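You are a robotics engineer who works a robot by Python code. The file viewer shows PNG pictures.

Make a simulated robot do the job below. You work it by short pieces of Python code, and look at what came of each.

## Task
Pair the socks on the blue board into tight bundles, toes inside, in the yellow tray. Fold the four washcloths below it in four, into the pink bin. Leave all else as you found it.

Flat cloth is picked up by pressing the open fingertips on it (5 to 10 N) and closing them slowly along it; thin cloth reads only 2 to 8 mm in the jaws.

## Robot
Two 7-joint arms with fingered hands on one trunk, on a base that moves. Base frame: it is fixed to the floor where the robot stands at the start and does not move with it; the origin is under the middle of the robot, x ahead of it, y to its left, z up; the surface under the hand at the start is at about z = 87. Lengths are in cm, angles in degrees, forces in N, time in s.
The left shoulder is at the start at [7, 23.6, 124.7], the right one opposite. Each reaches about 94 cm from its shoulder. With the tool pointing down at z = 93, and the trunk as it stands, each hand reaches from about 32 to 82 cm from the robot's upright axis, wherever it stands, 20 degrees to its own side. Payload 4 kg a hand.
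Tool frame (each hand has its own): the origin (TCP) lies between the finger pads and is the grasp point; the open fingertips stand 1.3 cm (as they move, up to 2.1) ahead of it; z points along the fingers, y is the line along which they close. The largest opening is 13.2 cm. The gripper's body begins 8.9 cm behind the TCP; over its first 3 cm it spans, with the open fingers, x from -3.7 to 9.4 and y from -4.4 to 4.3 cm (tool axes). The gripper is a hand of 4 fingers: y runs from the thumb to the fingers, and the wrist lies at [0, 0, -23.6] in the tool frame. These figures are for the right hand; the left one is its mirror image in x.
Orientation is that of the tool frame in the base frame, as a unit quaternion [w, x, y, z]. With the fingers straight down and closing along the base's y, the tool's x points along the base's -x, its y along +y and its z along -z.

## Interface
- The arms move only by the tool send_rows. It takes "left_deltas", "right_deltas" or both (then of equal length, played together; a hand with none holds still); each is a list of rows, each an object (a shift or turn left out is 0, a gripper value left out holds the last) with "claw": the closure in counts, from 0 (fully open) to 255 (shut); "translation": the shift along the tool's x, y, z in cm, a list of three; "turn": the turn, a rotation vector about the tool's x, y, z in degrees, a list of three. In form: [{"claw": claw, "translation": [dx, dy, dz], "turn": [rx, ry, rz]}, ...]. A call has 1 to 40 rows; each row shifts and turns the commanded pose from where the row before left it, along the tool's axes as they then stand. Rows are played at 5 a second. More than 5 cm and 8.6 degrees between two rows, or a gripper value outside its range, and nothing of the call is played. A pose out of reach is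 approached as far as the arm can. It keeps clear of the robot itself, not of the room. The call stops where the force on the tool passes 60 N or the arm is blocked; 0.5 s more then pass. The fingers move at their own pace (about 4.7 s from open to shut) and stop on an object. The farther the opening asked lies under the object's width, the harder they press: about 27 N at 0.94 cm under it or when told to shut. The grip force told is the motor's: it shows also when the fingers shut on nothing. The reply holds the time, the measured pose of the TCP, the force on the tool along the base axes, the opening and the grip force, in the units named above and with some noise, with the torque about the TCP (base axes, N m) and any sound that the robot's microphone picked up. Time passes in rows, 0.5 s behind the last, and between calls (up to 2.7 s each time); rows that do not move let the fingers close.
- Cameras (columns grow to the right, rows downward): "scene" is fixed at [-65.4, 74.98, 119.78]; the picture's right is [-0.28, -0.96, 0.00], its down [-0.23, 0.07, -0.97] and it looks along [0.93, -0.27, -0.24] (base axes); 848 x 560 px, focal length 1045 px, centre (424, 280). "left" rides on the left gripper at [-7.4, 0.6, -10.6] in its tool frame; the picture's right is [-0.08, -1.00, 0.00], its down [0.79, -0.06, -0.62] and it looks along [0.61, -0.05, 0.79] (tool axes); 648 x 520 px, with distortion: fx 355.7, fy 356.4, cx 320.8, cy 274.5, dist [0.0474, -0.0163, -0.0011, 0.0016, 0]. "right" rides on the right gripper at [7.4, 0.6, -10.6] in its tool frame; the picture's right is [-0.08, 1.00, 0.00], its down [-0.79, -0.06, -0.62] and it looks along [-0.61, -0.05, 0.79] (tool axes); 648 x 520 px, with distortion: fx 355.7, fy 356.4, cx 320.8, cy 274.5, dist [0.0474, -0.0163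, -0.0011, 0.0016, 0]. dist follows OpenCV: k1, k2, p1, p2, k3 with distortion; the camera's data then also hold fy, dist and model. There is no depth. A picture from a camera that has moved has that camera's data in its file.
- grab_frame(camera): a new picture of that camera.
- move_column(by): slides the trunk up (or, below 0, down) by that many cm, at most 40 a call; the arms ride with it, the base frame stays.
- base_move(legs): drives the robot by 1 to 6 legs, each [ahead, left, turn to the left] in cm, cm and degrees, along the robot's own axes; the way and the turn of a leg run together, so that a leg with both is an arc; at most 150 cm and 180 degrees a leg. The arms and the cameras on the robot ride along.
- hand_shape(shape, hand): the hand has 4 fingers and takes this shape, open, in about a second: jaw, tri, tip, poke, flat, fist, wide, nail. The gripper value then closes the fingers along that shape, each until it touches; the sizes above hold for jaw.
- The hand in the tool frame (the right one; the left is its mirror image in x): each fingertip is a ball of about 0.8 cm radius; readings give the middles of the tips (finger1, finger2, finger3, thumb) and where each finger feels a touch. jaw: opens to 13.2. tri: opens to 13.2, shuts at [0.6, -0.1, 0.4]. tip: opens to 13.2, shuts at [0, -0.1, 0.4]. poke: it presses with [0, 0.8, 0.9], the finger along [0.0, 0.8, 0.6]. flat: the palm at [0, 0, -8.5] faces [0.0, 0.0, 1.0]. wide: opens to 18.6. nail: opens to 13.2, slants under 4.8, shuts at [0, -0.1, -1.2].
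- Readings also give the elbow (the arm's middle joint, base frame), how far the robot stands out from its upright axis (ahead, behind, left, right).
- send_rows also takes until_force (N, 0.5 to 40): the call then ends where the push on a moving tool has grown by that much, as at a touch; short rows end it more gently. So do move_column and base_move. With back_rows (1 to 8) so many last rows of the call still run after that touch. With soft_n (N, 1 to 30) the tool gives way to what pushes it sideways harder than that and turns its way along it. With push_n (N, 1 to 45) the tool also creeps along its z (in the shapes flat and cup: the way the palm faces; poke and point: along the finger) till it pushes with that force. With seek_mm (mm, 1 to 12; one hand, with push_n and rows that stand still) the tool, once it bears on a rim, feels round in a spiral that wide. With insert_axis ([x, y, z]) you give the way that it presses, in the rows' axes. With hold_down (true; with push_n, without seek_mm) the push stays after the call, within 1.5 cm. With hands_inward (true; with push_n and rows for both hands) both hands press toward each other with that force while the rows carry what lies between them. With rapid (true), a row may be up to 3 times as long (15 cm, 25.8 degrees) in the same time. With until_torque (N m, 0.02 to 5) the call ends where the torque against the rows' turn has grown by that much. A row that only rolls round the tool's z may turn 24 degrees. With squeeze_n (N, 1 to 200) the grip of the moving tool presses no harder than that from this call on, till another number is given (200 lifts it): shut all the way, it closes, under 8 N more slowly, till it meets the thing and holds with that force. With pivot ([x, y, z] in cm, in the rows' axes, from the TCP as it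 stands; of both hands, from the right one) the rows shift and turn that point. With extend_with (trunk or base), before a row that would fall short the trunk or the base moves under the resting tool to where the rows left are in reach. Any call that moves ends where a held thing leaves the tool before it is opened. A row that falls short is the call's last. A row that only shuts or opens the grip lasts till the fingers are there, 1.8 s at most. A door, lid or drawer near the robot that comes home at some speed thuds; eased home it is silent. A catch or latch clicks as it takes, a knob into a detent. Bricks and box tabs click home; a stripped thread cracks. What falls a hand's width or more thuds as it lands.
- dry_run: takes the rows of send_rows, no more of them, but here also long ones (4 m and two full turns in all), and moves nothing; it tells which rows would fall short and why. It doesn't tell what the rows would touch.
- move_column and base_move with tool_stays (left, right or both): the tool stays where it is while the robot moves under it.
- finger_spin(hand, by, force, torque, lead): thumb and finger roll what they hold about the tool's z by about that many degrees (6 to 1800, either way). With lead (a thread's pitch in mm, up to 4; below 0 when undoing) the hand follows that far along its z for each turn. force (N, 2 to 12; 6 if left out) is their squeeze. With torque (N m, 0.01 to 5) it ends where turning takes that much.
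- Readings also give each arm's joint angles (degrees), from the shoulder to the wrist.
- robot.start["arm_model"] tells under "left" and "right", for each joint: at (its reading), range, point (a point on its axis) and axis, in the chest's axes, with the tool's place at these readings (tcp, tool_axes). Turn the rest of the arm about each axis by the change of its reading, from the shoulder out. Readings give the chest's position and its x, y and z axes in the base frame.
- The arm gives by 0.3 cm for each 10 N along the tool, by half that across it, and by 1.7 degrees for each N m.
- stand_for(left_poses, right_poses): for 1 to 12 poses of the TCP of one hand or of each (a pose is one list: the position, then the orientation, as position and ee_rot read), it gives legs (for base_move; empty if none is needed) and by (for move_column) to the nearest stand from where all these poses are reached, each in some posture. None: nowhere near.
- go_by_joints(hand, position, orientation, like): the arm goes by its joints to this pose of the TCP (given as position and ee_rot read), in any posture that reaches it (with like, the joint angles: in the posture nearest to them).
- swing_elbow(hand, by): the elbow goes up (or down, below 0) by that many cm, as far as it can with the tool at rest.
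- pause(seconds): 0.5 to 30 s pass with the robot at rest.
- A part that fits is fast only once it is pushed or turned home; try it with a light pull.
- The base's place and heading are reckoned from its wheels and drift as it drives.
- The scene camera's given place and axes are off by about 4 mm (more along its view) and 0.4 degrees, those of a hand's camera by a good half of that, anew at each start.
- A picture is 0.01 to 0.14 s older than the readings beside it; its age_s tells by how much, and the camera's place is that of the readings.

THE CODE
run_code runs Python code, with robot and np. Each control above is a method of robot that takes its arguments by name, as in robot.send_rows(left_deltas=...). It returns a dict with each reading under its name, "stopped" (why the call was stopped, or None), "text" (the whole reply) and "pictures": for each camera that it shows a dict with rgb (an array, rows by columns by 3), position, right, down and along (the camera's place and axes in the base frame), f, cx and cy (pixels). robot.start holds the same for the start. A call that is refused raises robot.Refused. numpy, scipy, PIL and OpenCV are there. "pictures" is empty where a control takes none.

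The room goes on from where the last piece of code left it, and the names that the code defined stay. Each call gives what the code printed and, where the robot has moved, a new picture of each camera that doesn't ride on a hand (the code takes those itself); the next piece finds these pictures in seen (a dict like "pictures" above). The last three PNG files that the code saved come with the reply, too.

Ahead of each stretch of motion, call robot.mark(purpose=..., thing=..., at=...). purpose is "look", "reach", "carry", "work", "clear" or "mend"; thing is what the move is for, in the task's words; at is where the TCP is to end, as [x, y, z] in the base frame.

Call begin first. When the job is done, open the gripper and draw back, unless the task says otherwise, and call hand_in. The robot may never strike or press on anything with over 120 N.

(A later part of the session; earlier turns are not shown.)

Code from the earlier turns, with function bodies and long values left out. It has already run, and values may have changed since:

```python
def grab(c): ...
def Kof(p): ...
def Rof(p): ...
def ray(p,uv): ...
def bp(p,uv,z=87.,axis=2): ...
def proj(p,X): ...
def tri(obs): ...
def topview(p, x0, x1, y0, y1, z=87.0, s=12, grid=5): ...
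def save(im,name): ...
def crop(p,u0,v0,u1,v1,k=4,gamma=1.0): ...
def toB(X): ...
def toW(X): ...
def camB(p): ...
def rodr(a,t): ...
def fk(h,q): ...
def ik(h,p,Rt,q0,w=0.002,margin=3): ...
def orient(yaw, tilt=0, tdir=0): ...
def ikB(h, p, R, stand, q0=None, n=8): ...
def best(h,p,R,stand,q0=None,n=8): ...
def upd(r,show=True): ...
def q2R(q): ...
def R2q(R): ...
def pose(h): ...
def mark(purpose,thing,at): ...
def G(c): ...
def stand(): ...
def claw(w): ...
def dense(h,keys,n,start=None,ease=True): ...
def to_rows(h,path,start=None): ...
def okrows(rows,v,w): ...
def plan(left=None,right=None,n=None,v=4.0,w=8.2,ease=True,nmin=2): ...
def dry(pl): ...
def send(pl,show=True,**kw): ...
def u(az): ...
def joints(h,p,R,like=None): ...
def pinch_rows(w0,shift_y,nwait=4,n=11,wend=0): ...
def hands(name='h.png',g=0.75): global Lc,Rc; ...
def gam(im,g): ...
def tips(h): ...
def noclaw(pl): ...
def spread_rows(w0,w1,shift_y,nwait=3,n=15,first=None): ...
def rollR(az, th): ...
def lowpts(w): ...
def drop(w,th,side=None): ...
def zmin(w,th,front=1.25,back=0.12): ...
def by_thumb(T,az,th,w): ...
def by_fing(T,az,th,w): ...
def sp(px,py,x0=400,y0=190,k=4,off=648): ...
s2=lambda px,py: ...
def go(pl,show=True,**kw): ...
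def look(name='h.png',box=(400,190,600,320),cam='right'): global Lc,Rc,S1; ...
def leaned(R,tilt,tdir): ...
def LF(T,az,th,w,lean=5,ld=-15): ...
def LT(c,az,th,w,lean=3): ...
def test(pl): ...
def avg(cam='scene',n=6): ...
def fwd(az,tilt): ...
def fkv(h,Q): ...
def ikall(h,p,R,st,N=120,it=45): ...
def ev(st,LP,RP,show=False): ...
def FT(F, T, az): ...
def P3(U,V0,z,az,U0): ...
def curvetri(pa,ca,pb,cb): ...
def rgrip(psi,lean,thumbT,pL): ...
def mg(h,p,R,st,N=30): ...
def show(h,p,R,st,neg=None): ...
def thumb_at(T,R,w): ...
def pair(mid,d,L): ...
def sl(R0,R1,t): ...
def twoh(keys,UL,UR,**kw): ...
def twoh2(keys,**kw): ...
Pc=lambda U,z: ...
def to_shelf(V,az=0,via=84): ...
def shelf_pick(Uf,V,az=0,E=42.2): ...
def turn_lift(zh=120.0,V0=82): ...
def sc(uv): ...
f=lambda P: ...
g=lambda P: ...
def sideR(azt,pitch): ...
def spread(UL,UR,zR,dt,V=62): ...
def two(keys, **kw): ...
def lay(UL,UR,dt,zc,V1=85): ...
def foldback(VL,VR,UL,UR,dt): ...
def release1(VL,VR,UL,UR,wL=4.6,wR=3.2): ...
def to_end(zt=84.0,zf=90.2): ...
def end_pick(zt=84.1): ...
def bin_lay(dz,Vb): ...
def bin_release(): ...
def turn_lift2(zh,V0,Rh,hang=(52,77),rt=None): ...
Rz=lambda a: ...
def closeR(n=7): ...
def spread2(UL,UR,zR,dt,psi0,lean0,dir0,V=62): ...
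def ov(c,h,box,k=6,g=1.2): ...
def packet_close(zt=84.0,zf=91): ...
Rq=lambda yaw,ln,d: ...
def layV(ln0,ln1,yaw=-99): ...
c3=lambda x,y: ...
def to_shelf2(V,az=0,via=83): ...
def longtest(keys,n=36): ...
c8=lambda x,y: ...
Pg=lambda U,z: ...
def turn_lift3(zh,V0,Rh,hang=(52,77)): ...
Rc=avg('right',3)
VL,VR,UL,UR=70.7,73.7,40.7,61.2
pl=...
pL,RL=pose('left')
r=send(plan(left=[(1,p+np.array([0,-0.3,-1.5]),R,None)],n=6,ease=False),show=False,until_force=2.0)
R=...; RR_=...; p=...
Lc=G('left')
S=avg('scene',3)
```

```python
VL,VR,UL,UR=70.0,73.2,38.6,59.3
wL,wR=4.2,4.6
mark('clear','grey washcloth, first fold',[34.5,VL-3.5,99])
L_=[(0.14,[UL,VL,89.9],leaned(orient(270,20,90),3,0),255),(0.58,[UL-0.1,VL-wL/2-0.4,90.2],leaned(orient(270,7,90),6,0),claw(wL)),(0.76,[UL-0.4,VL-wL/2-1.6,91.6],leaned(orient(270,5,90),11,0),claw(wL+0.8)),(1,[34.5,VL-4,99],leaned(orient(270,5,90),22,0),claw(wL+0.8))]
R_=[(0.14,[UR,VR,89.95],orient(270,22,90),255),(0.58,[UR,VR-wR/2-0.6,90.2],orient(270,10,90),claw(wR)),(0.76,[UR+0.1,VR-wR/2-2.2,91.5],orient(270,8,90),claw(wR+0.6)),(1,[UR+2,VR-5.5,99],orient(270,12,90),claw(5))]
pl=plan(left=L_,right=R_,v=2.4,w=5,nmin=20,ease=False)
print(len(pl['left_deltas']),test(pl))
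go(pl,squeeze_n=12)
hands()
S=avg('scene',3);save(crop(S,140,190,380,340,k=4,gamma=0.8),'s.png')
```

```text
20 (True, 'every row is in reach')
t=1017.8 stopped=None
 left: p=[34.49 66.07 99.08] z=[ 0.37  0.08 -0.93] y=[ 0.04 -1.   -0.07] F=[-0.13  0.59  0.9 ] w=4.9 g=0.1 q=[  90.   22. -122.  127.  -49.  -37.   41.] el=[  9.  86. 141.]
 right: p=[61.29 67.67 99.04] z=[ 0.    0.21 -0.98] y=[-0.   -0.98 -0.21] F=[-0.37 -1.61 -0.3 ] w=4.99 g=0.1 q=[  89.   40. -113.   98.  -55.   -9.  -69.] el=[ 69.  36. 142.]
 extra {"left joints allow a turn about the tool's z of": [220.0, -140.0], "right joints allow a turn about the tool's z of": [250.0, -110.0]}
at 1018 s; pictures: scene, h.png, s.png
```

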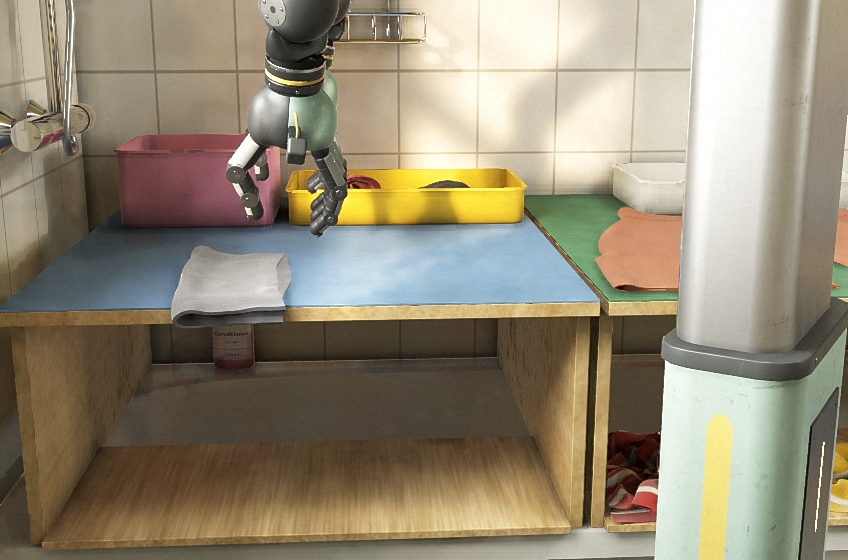

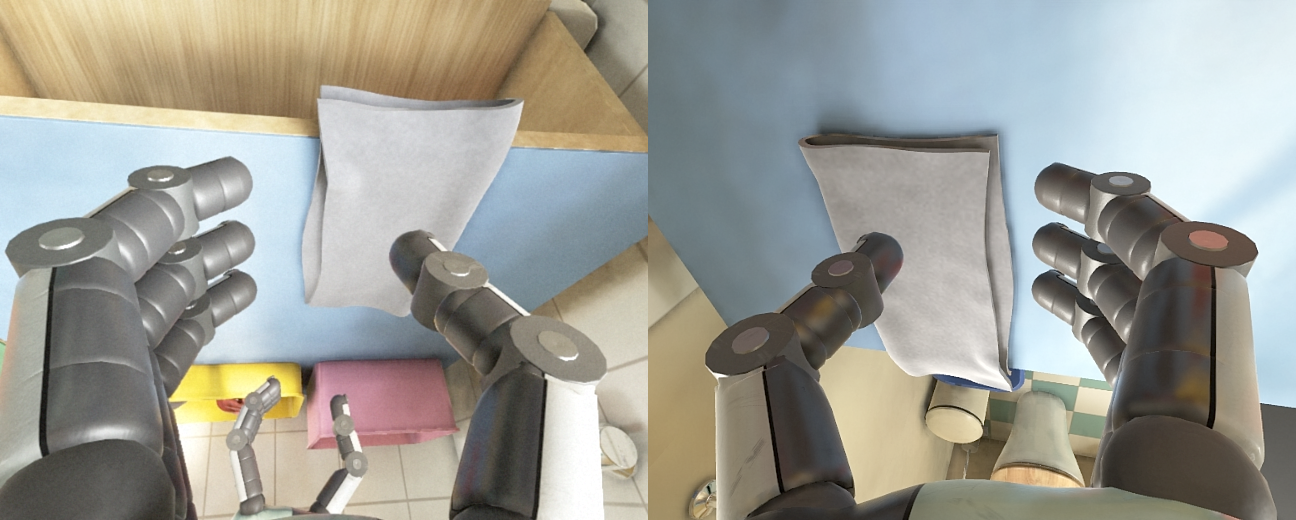

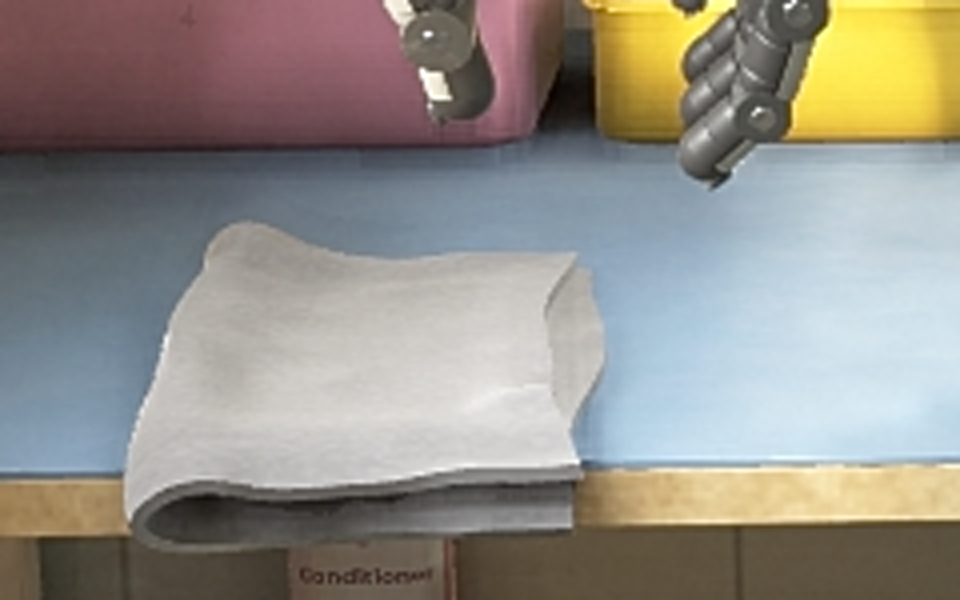

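```python
Lc=G('left');Rc=G('right')
print(bp(Lc,(318,99),88.3),bp(Lc,(321,86),86.3),bp(Lc,(523,101),87.0),[bp(Lc,uv,87.35).round(1) for uv in [(100,124),(300,137),(600,151)]])
print(bp(Rc,(152,143),89.3),bp(Rc,(349,135),87.8),bp(Rc,(341,151),88.4))
Vc=73.0
mark('reach','end of the folded grey washcloth',Pc(38.3,87.6))
pl=to_end(83.9,90.4)
print(len(pl['left_deltas']),test(pl))
go(pl)
hands()
```

```text
[35.85 66.57 88.3 ] [36.38 66.89 86.3 ] [36.06 78.95 87.  ] [array([39.1, 54.1, 87.4]), array([39.1, 65.8, 87.4]), array([39.1, 86.3, 87.4])]
[62.13 80.59 89.3 ] [62.05 68.34 87.8 ] [61.33 68.74 88.4 ]
18 (True, 'every row is in reach')
t=1022.6 stopped=None
 left: p=[34.01 73.05 87.3 ] z=[ 0.96 -0.   -0.29] y=[ 0.29 -0.01  0.96] F=[-0.2   0.47  1.1 ] w=4.9 g=0.1 q=[  36.   44. -112.   87.   39.   10.   50.] el=[-11.  78. 121.]
 right: p=[ 62.05  58.07 119.02] z=[ 0.05  0.57 -0.82] y=[-0.93 -0.27 -0.24] F=[-0.98 -2.56  0.  ] w=4.12 g=0.0 q=[100.  79. -96. 136. -60. -12.  -1.] el=[ 69.  13. 145.]
 extra {"left joints allow a turn about the tool's z of": [230.0, -190.0], "right joints allow a turn about the tool's z of": [170.0, -170.0]}
at 1023 s; pictures: scene, h.png
```

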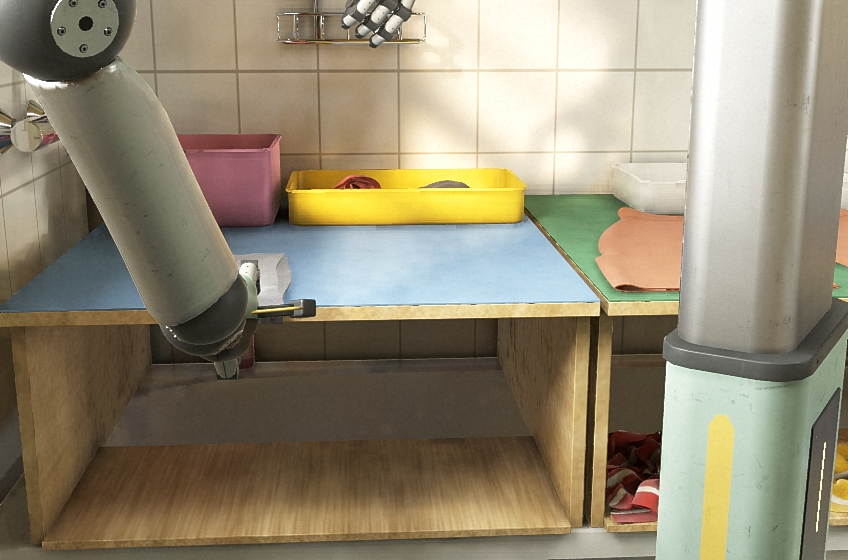

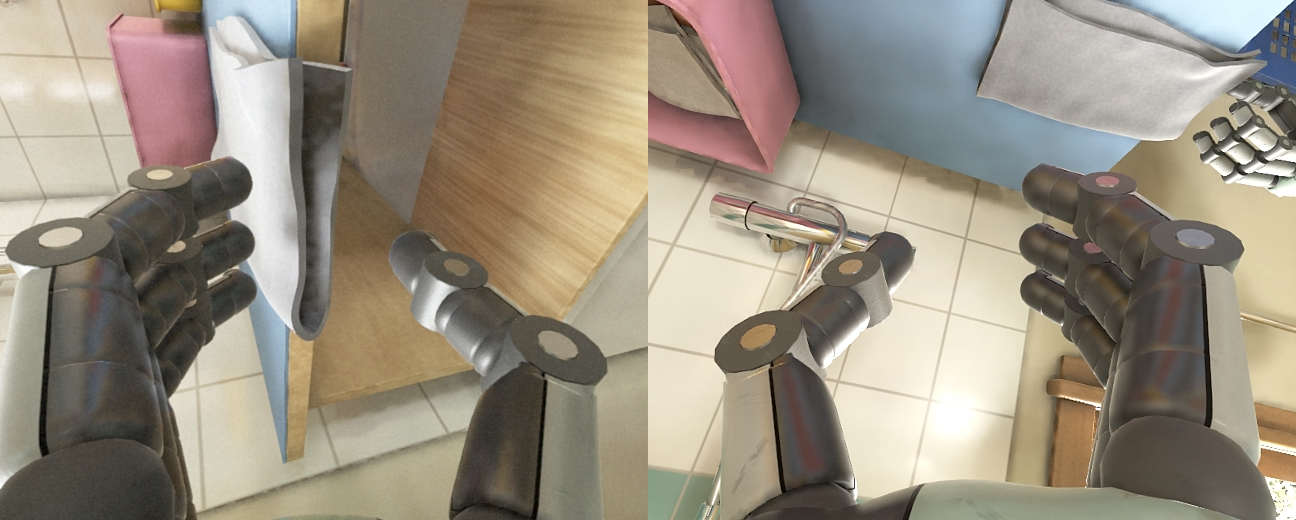

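```python
Vc=73.4
end_pick(84.1)
print(tips('left'))
hands()
for tl in (20,26,32):
    pl=plan(left=[(0.3,Pc(35.5,90.2),fwd(0,62),None),(0.7,Pc(32,95),fwd(0,40),None),(1,Pc(31.5,99.4),fwd(0,tl),None)],v=1.8,w=6)
    print(tl,len(pl['left_deltas']),test(pl))
```

```text
t=1026.6 stopped=None
 left: p=[37.93 73.36 87.88] z=[ 0.96  0.   -0.28] y=[0.28 0.01 0.96] F=[0.15 0.24 2.4 ] w=0.99 g=8.4 q=[  37.   40. -110.   85.   37.    8.   52.] el=[ -8.  78. 120.]
 right: p=[ 62.06  58.06 119.02] z=[ 0.05  0.57 -0.82] y=[-0.93 -0.27 -0.24] F=[-1.06 -2.68 -0.2 ] w=4.12 g=0.1 q=[100.  79. -96. 136. -60. -12.  -0.] el=[ 69.  13. 145.]
 extra {'left_mean force': [0.06, 0.2, 2.24], 'right_mean force': [-1.38, -2.31, -0.13], "left joints allow a turn about the tool's z of": [240.0, -190.0]}
[[38.64 71.09 88.8 ]
 [38.72 73.3  88.98]
 [38.56 75.64 88.75]
 [37.74 73.42 87.06]]
20 13 (True, 'every row is in reach')
26 12 (True, 'every row is in reach')
32 12 (True, 'every row is in reach')
at 1027 s; pictures: scene, h.png
```

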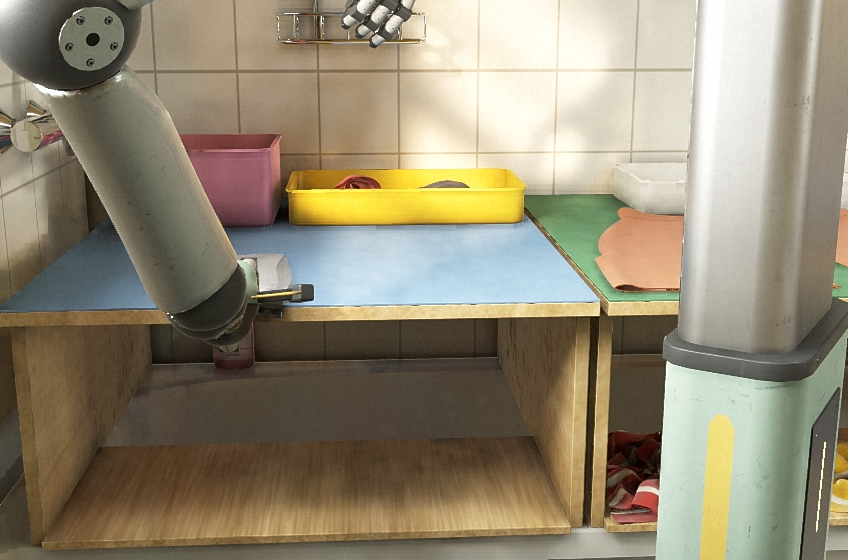

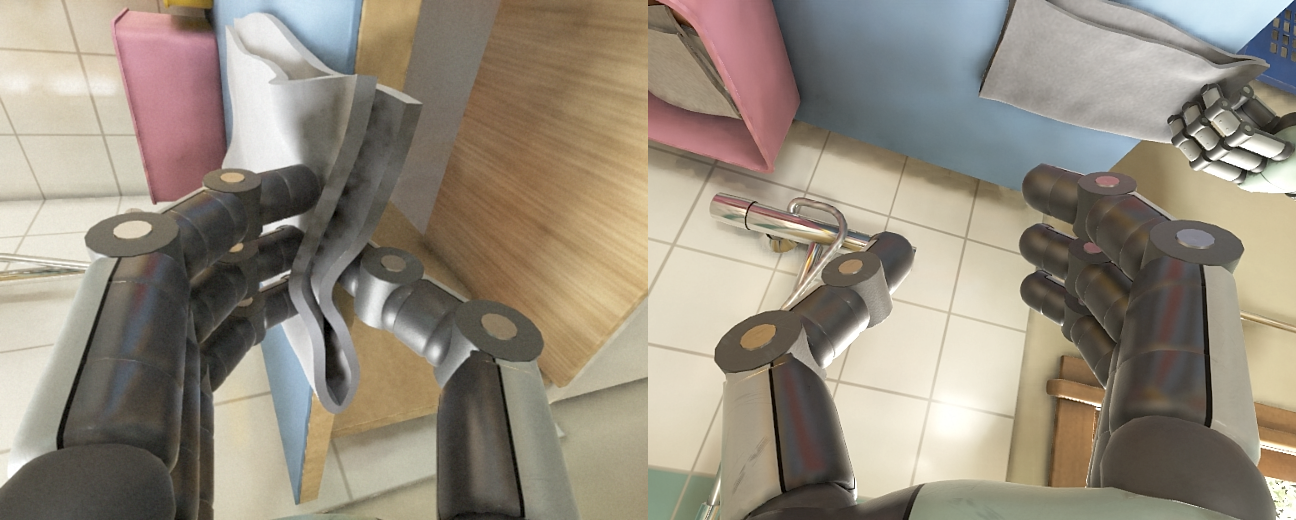

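```python
mark('work','grey washcloth, second fold',Pc(45.3,91))
pl=plan(left=[(0.3,Pc(35.5,90.2),fwd(0,62),None),(0.7,Pc(32,95),fwd(0,40),None),(1,Pc(31.3,99.5),fwd(0,22),None)],v=1.8,w=6)
go(pl)
hands()
Lc=G('left');Rc=G('right')
S=avg('scene',3);save(crop(S,120,160,360,340,k=4,gamma=0.8),'s.png')
```

```text
t=1029.6 stopped=None
 left: p=[31.39 73.47 99.57] z=[ 0.37  0.   -0.93] y=[ 0.93 -0.    0.37] F=[-0.15  0.68  0.7 ] w=0.4 g=8.1 q=[  80.   44. -107.  123.  -51.  -27.  104.] el=[ -4.  87. 137.]
 right: p=[ 62.07  58.06 119.02] z=[ 0.05  0.57 -0.82] y=[-0.93 -0.27 -0.24] F=[-0.79 -2.52  0.  ] w=4.12 g=0.1 q=[100.  79. -96. 137. -60. -12.  -0.] el=[ 69.  13. 144.]
 extra {"left joints allow a turn about the tool's z of": [290.0, -70.0]}
at 1030 s; pictures: scene, h.png, s.png
```

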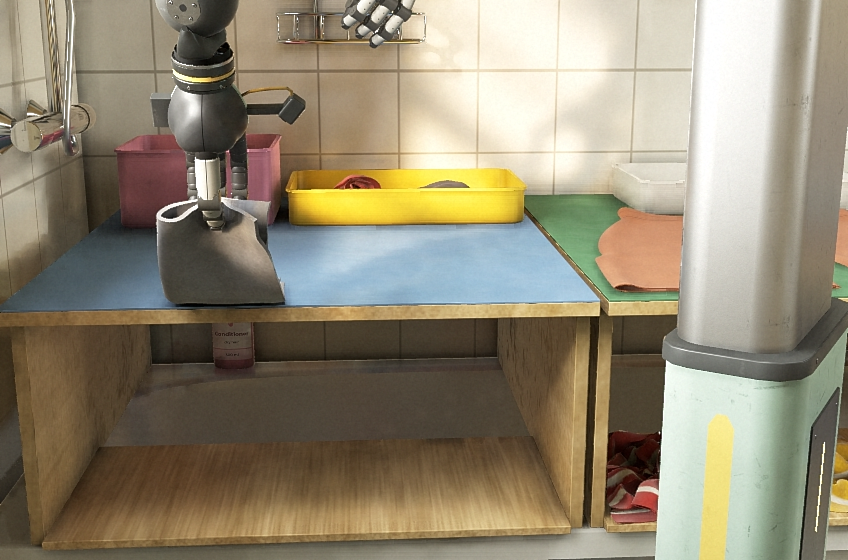

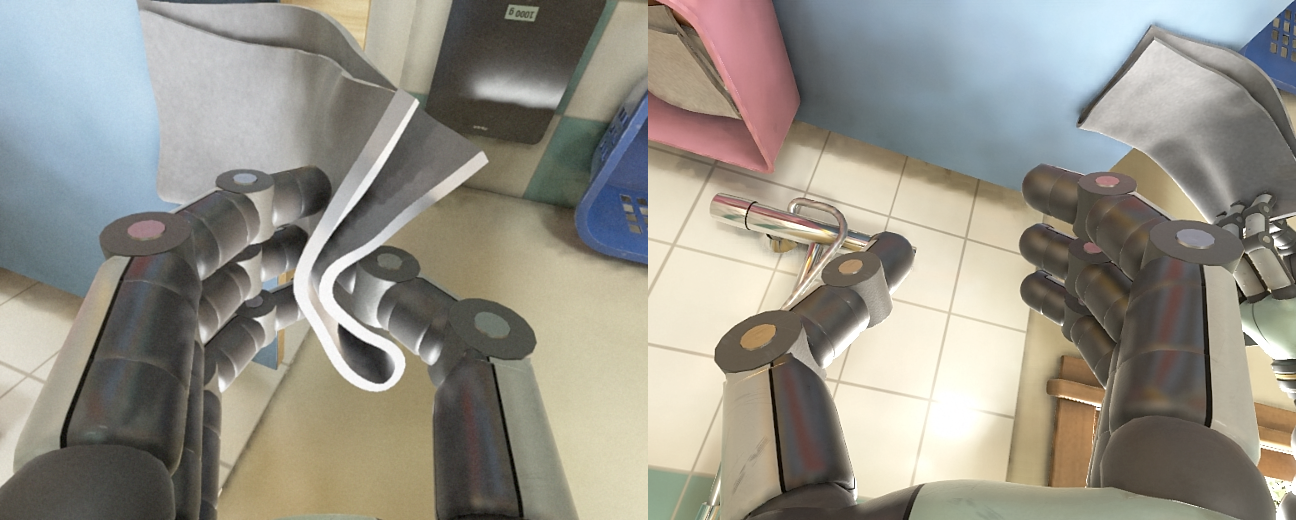

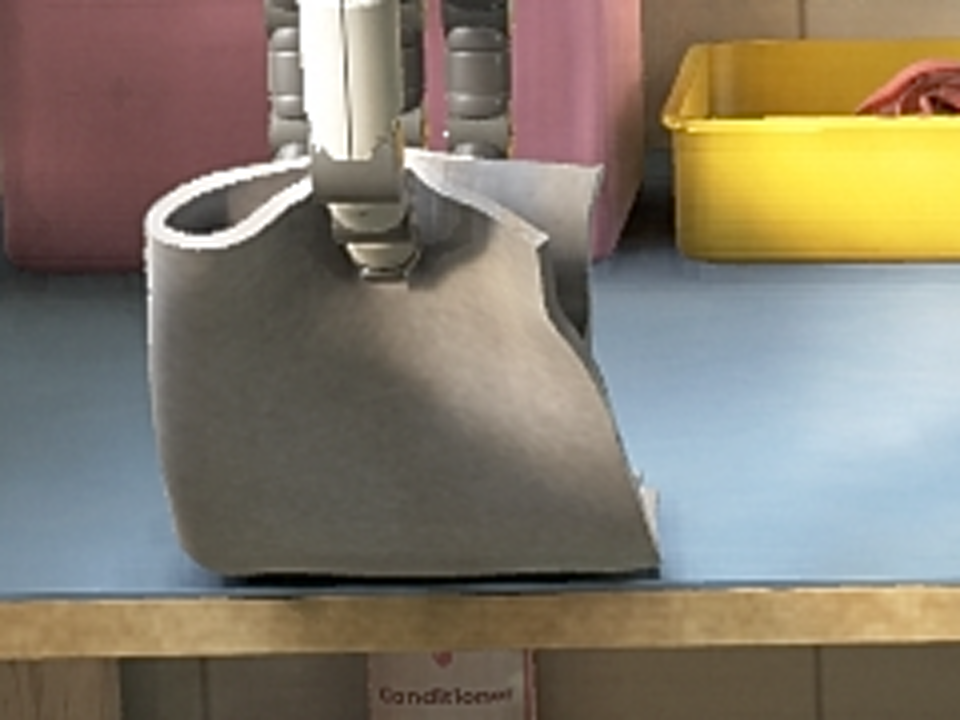

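```python
print(bp(Lc,(142,10),88.3),bp(Lc,(160,198),88.8),bp(Rc,(431,126),89.3),bp(Rc,(503,26),87.8),bp(Rc,(508,39),88.3))
pl=plan(left=[(0.14,Pc(31.7,100.0),fwd(0,19),None),(0.4,Pc(35.4,99.5),fwd(0,10),None),(0.6,Pc(38.2,97.6),fwd(0,1),None),(0.8,Pc(41.3,95.2),fwd(0,-7),None),(1,Pc(44.2,92.7),fwd(0,-12),None)],v=1.6,w=5)
print(len(pl['left_deltas']),test(pl))
go(pl)
hands()
Lc=G('left');Rc=G('right')
S=avg('scene',3);save(crop(S,120,160,360,340,k=4,gamma=0.8),'s.png')
```

```text
[48.07 68.07 88.3 ] [49.58 80.56 88.8 ] [48.99 80.78 89.3 ] [48.57 68.51 87.8 ] [47.56 69.08 88.3 ]
16 (True, 'every row is in reach')
t=1033.3 stopped=None
 left: p=[44.22 73.36 92.72] z=[-0.21  0.   -0.98] y=[ 0.98 -0.   -0.21] F=[-0.52  1.01  0.7 ] w=0.4 g=7.8 q=[  82.  -10. -121.   58.  -72.   12.  106.] el=[ 25.  74. 137.]
 right: p=[ 62.15  58.07 119.04] z=[ 0.05  0.57 -0.82] y=[-0.93 -0.27 -0.24] F=[-1.12 -2.39  0.1 ] w=4.12 g=0.1 q=[100.  78. -96. 137. -60. -12.  -0.] el=[ 69.  13. 145.]
 extra {"left joints allow a turn about the tool's z of": [290.0, -70.0]}
at 1033 s; pictures: scene, h.png, s.png
```

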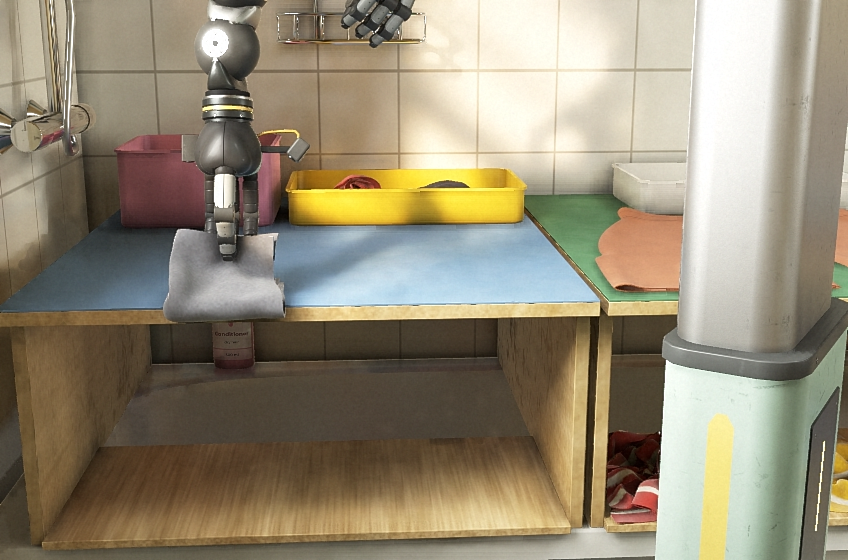

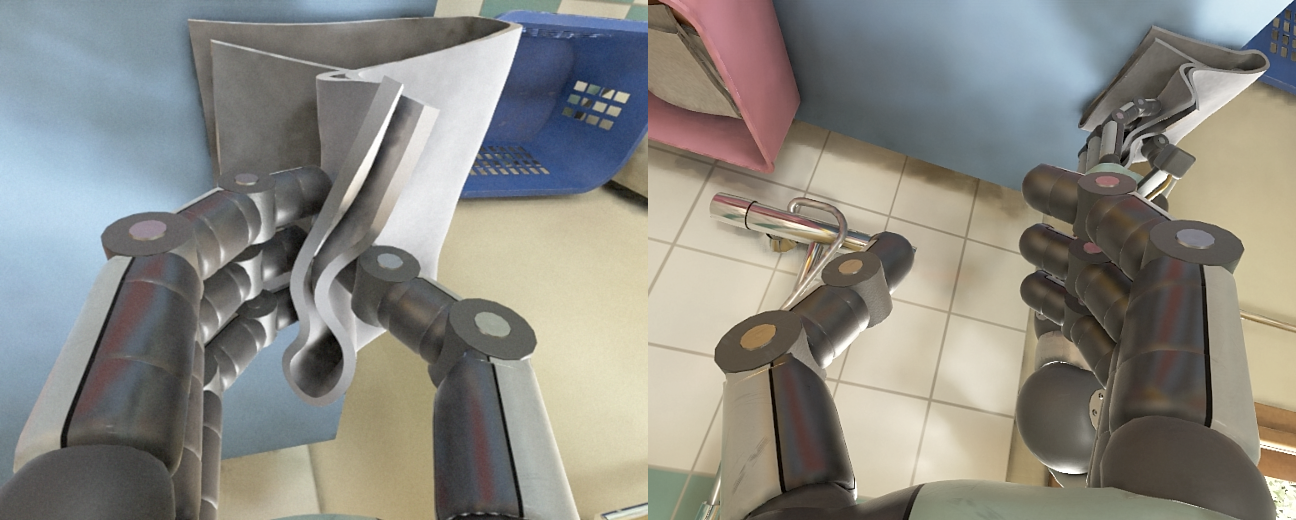

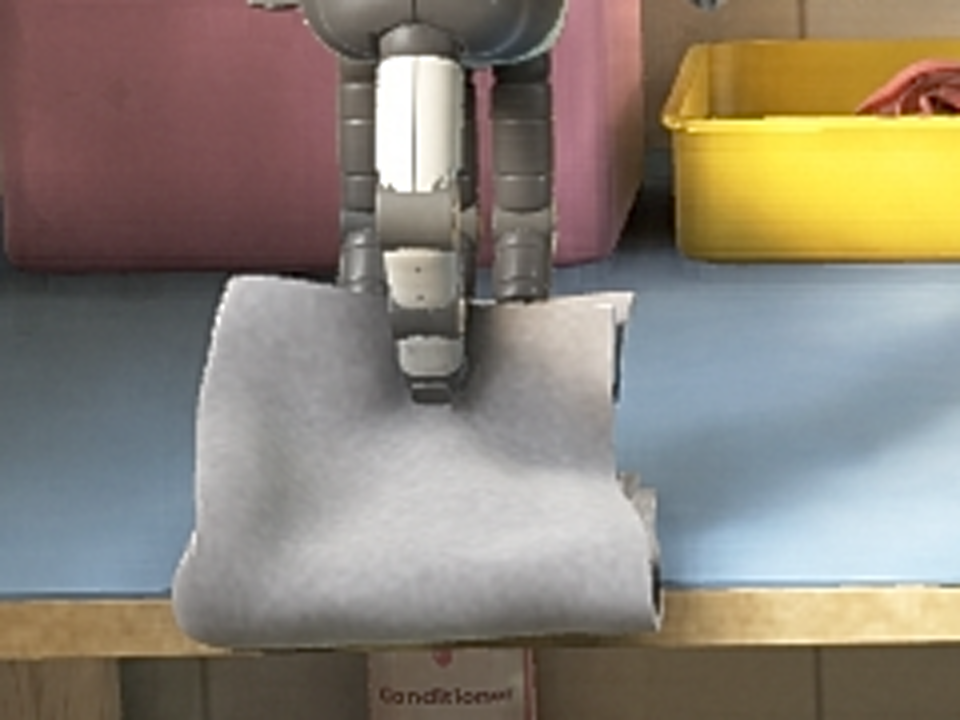

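```python
print(bp(Lc,(189,20),87.8),bp(Lc,(211,41),88.3),bp(Rc,(431,127),89.3))
k=[(0.2,Pc(44.7,91.1),fwd(0,-12),255)]
for s,Ut,zt,tl,w in [(0.52,44.2,90.7,-4,3.0),(0.74,46.7,90.8,0,3.6)]:
    k.append((s,*thumb_at(Pc(Ut,zt),fwd(0,tl),w)))
k.append((1,Pc(47.3,97),fwd(0,10),claw(5)))
pl=plan(left=k,v=2,w=5,nmin=18,ease=False)
print(len(pl['left_deltas']),test(pl))
go(pl,squeeze_n=12)
S=avg('scene',4);Lc=G('left');Rc=G('right')
save(crop(S,120,200,340,350,k=4,gamma=0.8),'s.png')
hands()
```

```text
[48.16 67.17 87.8 ] [47.51 67.65 88.3 ] [48.89 80.98 89.3 ]
19 (True, 'every row is in reach')
t=1037.7 stopped=None
 left: p=[47.28 73.38 97.03] z=[ 0.18 -0.   -0.98] y=[0.98 0.   0.18] F=[-0.34  0.64  0.9 ] w=4.84 g=0.0 q=[  86.    8. -113.   86.  -57.   -6.  114.] el=[ 17.  82. 140.]
 right: p=[ 62.06  58.06 119.06] z=[ 0.05  0.57 -0.82] y=[-0.93 -0.27 -0.24] F=[-1.08 -2.58  0.5 ] w=4.12 g=0.0 q=[100.  79. -96. 137. -60. -12.  -0.] el=[ 69.  13. 144.]
 extra {"left joints allow a turn about the tool's z of": [300.0, -70.0]}
at 1038 s; pictures: scene, s.png, h.png
```

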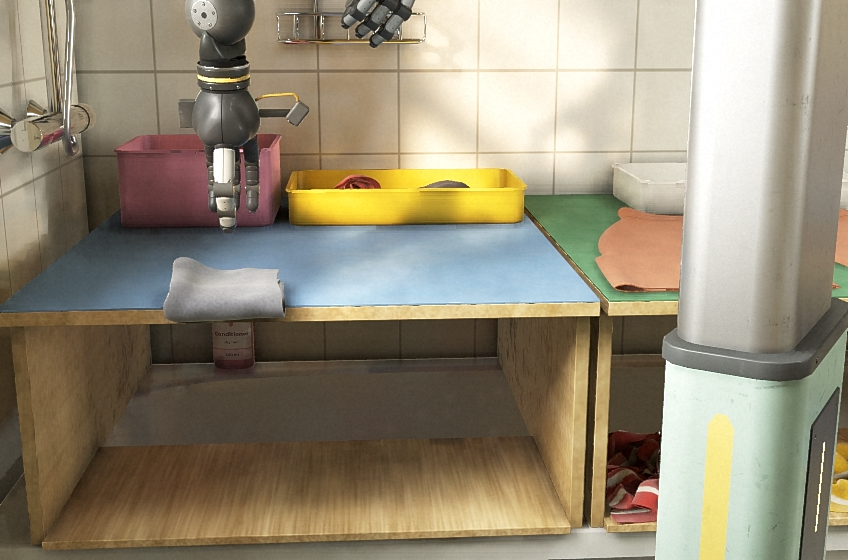

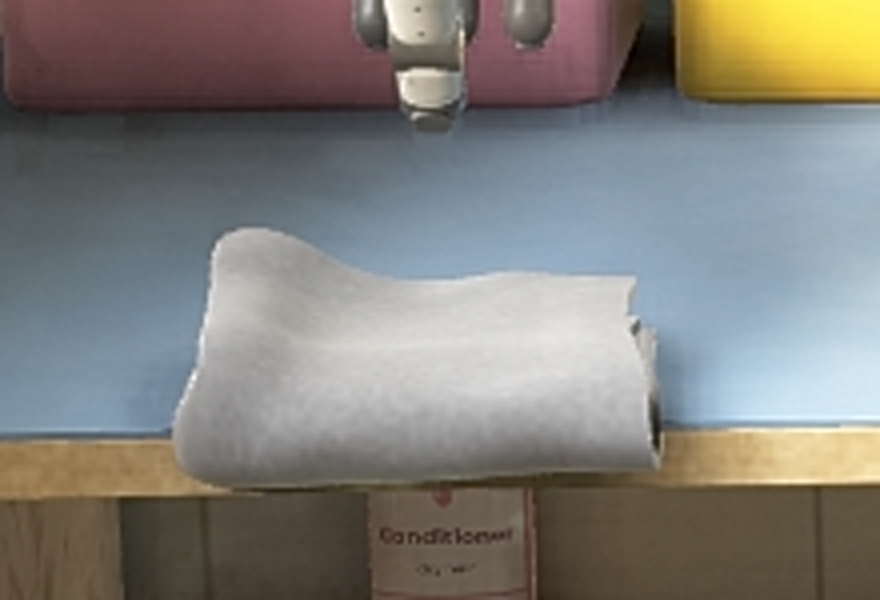

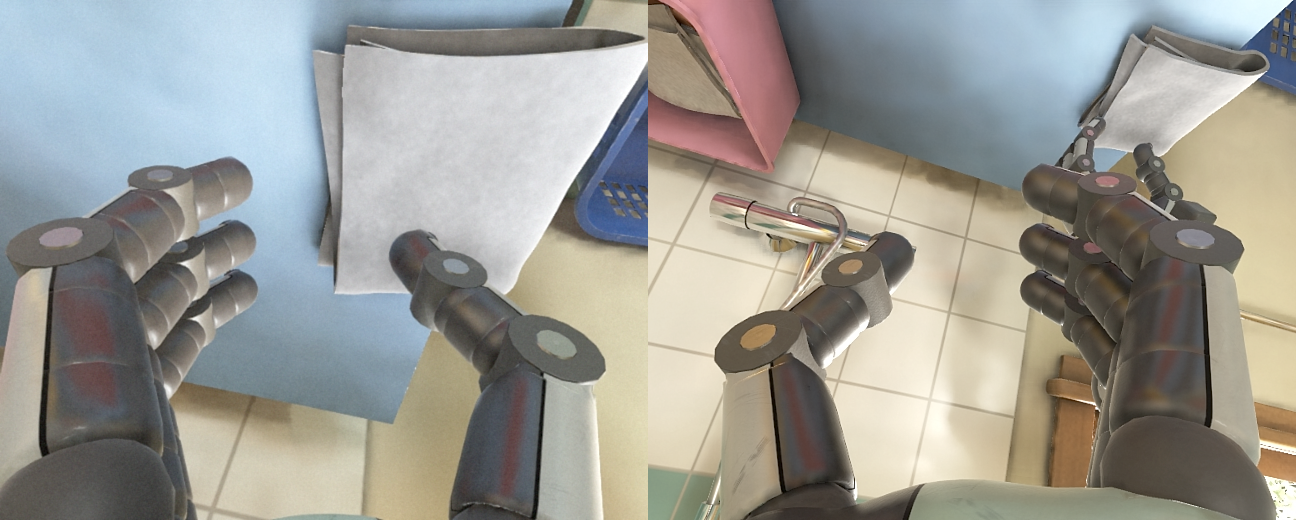

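```python
for n,a,b_ in [('A',(344,45),(498,46)),('B',(313,51),(483,34)),('C',(348,26),(505,25))]: print(n,tri([(Lc,a),(Rc,b_)])[0])
Vc=73.9
mark('reach','folded grey washcloth',Pc(38.3,88.2))
p1,R1,c1=FT(Pc(35.4,91.6),Pc(32.9,84.2),0)
pl=plan(left=[(0.42,Pc(37,95.8),fwd(0,42),None),(0.8,Pc(32.7,90.4),fwd(0,62),c1),(1,p1,R1,c1)],v=2.6,w=7)
print(len(pl['left_deltas']),test(pl))
go(pl)
hands()
```

```text
A [48.48 68.12 90.42]
B [49.93 68.55 89.05]
C [48.51 67.5  88.7 ]
14 (True, 'every row is in reach')
t=1041.0 stopped=None
 left: p=[33.65 73.94 88.08] z=[ 0.95  0.   -0.3 ] y=[0.3  0.   0.95] F=[-0.24  0.15  1.3 ] w=5.89 g=0.0 q=[  42.   44. -120.   88.   43.    7.   54.] el=[-10.  79. 122.]
 right: p=[ 62.04  58.09 119.06] z=[ 0.05  0.57 -0.82] y=[-0.93 -0.27 -0.24] F=[-1.12 -2.39  0.1 ] w=4.12 g=0.1 q=[100.  79. -96. 136. -60. -11.  -0.] el=[ 69.  13. 145.]
 extra {"left joints allow a turn about the tool's z of": [230.0, -130.0]}
at 1041 s; pictures: scene, h.png
```

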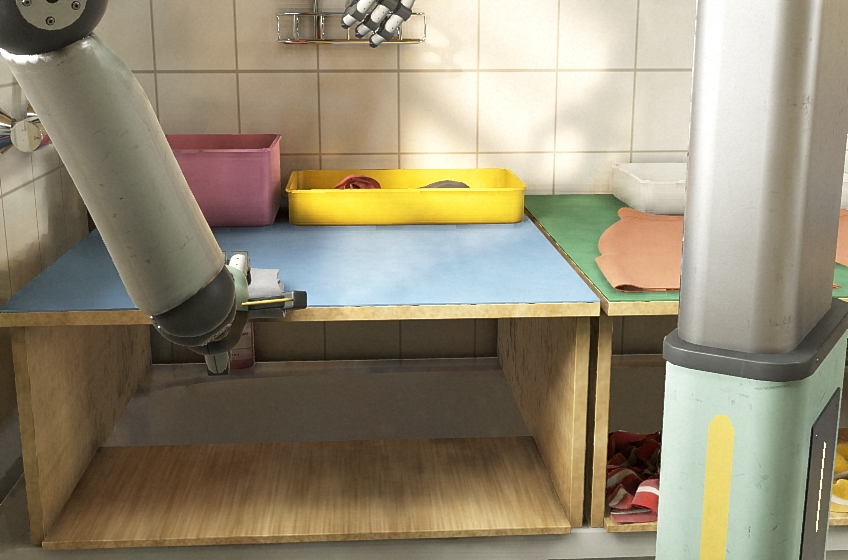

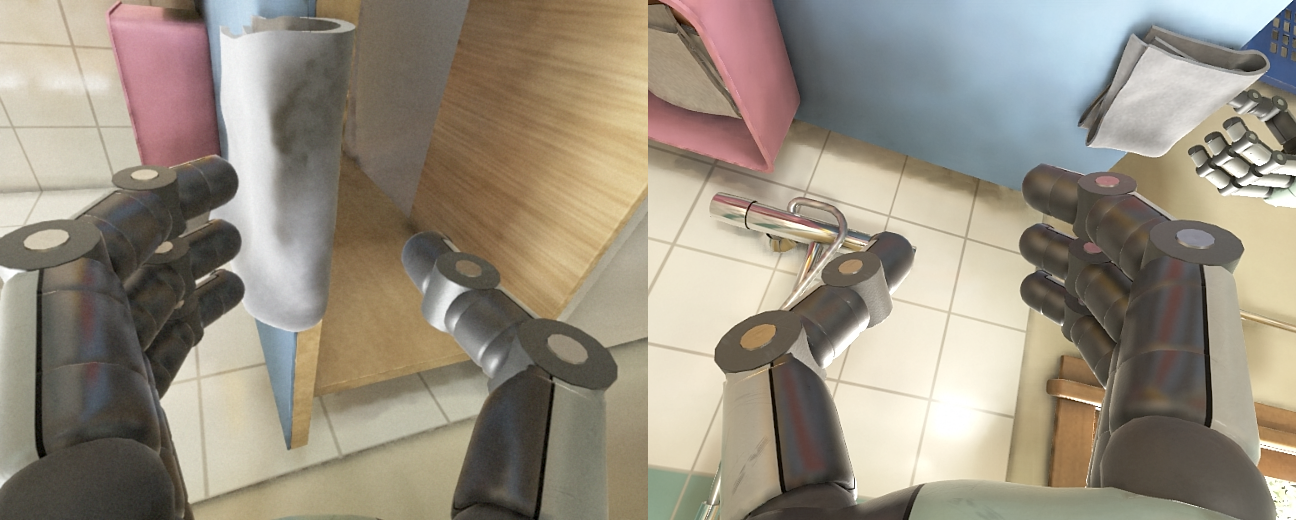

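```python
packet_close(84.3,91.6)
print(tips('left'))
hands()
```

```text
t=1045.2 stopped=None
 left: p=[38.23 73.89 88.34] z=[ 0.95 -0.   -0.3 ] y=[ 0.3  -0.    0.95] F=[ 0.36 -0.23  5.2 ] w=1.4 g=9.1 q=[  44.   39. -119.   86.   40.    4.   56.] el=[ -7.  80. 121.]
 right: p=[ 62.06  58.06 119.06] z=[ 0.05  0.57 -0.82] y=[-0.93 -0.27 -0.24] F=[-0.91 -2.44  0.  ] w=4.12 g=0.0 q=[100.  79. -96. 136. -60. -11.  -0.] el=[ 69.  13. 144.]
 extra {'left_mean force': [0.48, -0.25, 4.55], 'right_mean force': [-1.35, -2.14, 0.11], "left joints allow a turn about the tool's z of": [240.0, -190.0]}
[[39.09 71.56 89.38]
 [39.12 73.87 89.51]
 [39.09 76.11 89.43]
 [38.01 73.86 87.06]]
at 1045 s; pictures: scene, h.png
```

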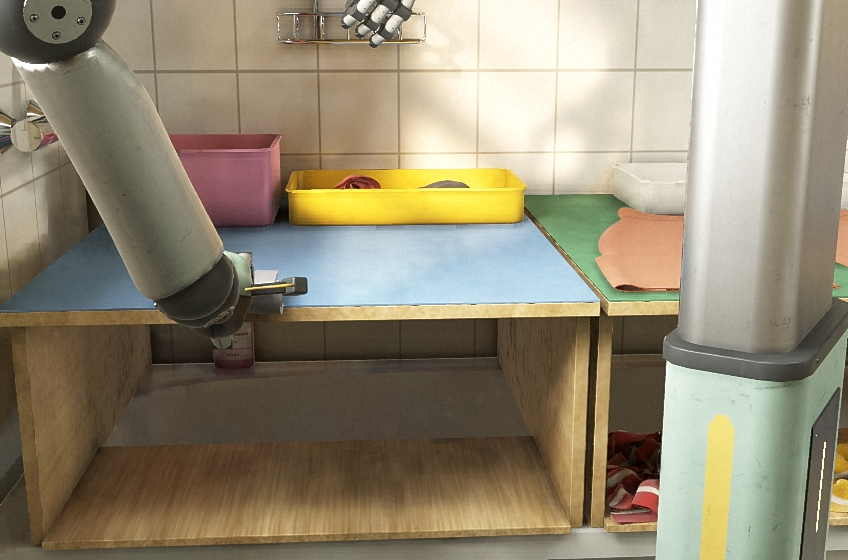

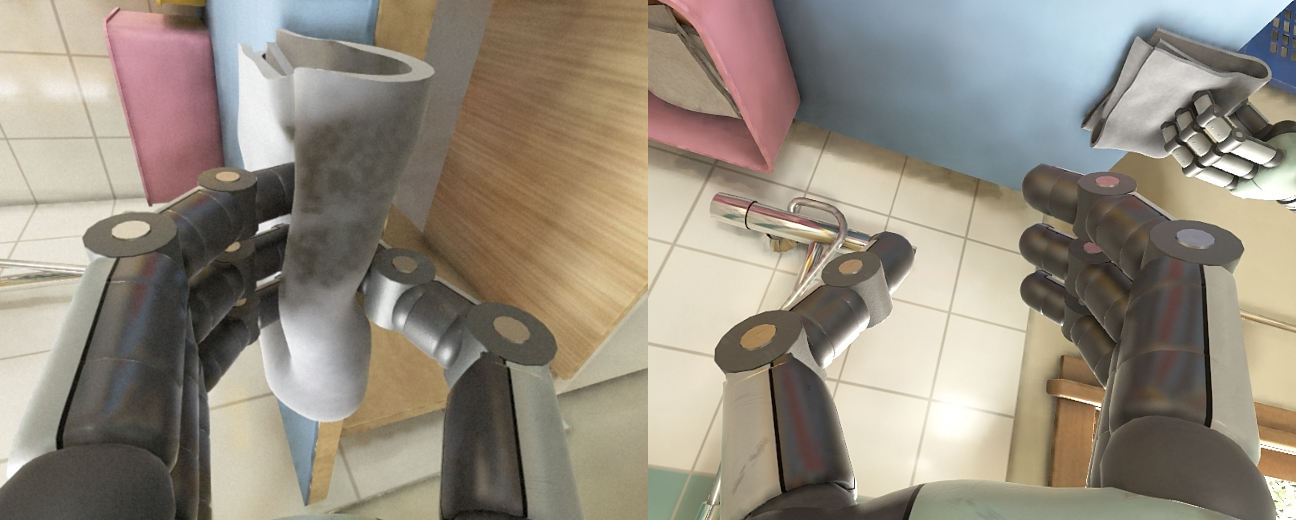

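```python
mark('carry','folded grey washcloth to the pink bin',[95,85,100])
pl=plan(left=[(0.14,Pc(37.5,91),fwd(0,64),None),(0.48,[42,Vc+1,101.5],fwd(0,34),None),(1,[66,80,112],fwd(5,29),None)],v=2.8,w=5.5)
print(len(pl['left_deltas']),test(pl))
go(pl)
hands()
S=avg('scene',2);save(crop(S,100,20,300,180,k=4,gamma=0.7),'s.png')
```

```text
23 (True, 'every row is in reach')
t=1050.9 stopped=None
 left: p=[ 66.01  79.91 111.74] z=[ 0.48  0.05 -0.87] y=[0.87 0.07 0.48] F=[-0.22  0.57  0.8 ] w=1.15 g=8.6 q=[  93.   -3. -103.   58.  -52.    1.  105.] el=[ 22.  78. 144.]
 right: p=[ 62.14  58.06 119.05] z=[ 0.05  0.57 -0.82] y=[-0.93 -0.27 -0.24] F=[-0.75 -2.21  0.1 ] w=4.12 g=0.1 q=[101.  79. -96. 137. -60. -11.   0.] el=[ 69.  13. 144.]
 extra {"left joints allow a turn about the tool's z of": [310.0, -130.0]}
at 1052 s; pictures: scene, h.png, s.png
```

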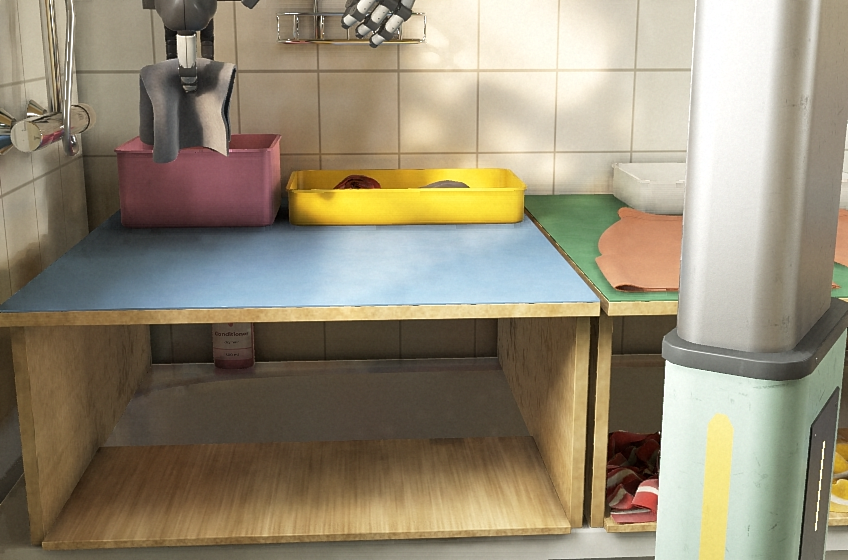

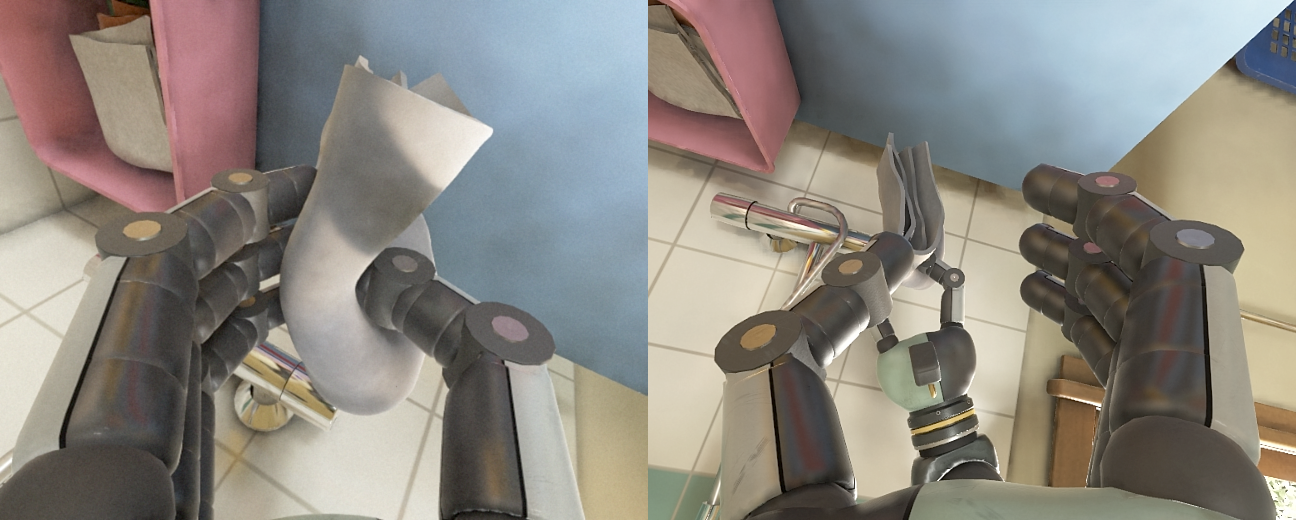

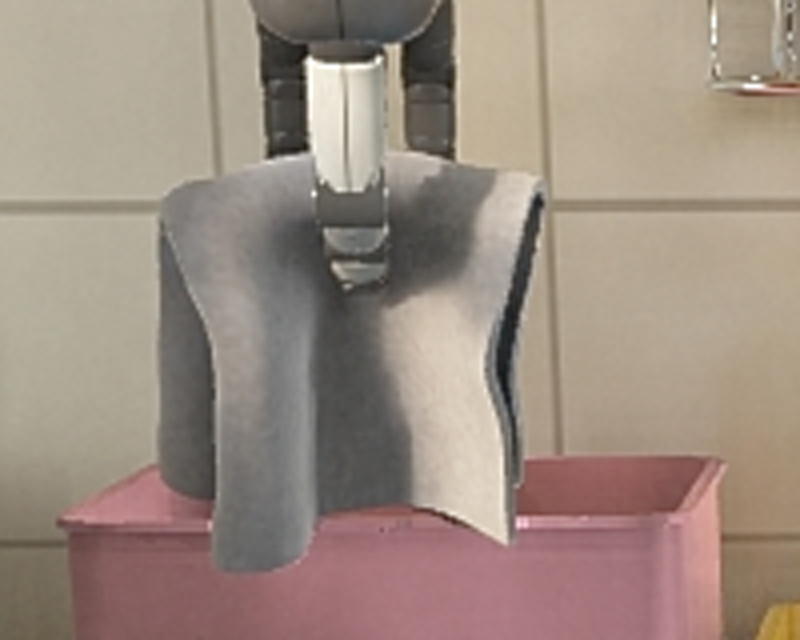

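```python
r=upd(robot.base_move(legs=[[0,0,-74]],tool_stays='left'));print(stand())
if not r['stopped'] and 'cut short' not in r:
    r=upd(robot.move_column(by=-12,tool_stays='left'));print(stand())
Vb=85.3
for tl in (36,40,44):
    pl=plan(left=[(0.5,[87,83.8,114.5],fwd(5,33),None),(0.82,[100,Vb,112.5],fwd(5,tl),None),(1,[103.3,Vb,108.3],fwd(5,tl),None)],v=2.4,w=5)
    print(tl,test(pl))
S=avg('scene',2);save(crop(S,100,20,300,180,k=4,gamma=0.7),'s.png')
```

```text
t=1062.3 stopped=None
 left: p=[ 65.56  80.23 111.81] z=[ 0.48  0.05 -0.88] y=[0.87 0.08 0.48] F=[0.57 0.22 0.4 ] w=1.15 g=9.2 q=[  99.  122. -101.  122.  -62.  -17.  110.] el=[ 23.  88. 140.]
 right: p=[ 50.88  -6.54 119.13] z=[ 0.56  0.11 -0.82] y=[-0.52  0.82 -0.24] F=[-2.69  0.14  0.1 ] w=4.12 g=0.1 q=[ 105.   78. -102.  136.  -59.  -11.   -0.] el=[ 10. -26. 145.]
(np.float64(13.012181110722626), np.float64(33.522352881946595), np.float64(-19.700000000000003), 143.01)
t=1064.8 stopped=None
 left: p=[ 65.55  80.21 111.9 ] z=[ 0.48  0.04 -0.88] y=[0.87 0.08 0.48] F=[0.57 0.22 0.5 ] w=1.15 g=9.2 q=[ 98. 118. -76. 123. -84.  -6. 118.] el=[ 25.  88. 130.]
 right: p=[ 50.87  -6.49 107.22] z=[ 0.56  0.11 -0.82] y=[-0.52  0.82 -0.24] F=[-2.4  0.2  0.6] w=4.12 g=0.1 q=[ 105.   78. -102.  136.  -59.  -11.   -0.] el=[ 10. -26. 133.]
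(np.float64(13.012181110722626), np.float64(33.522352881946595), np.float64(-19.700000000000003), 131.1)
36 (True, 'every row is in reach')
40 (True, 'every row is in reach')
44 (True, 'every row is in reach')
at 1065 s; pictures: scene, s.png
```

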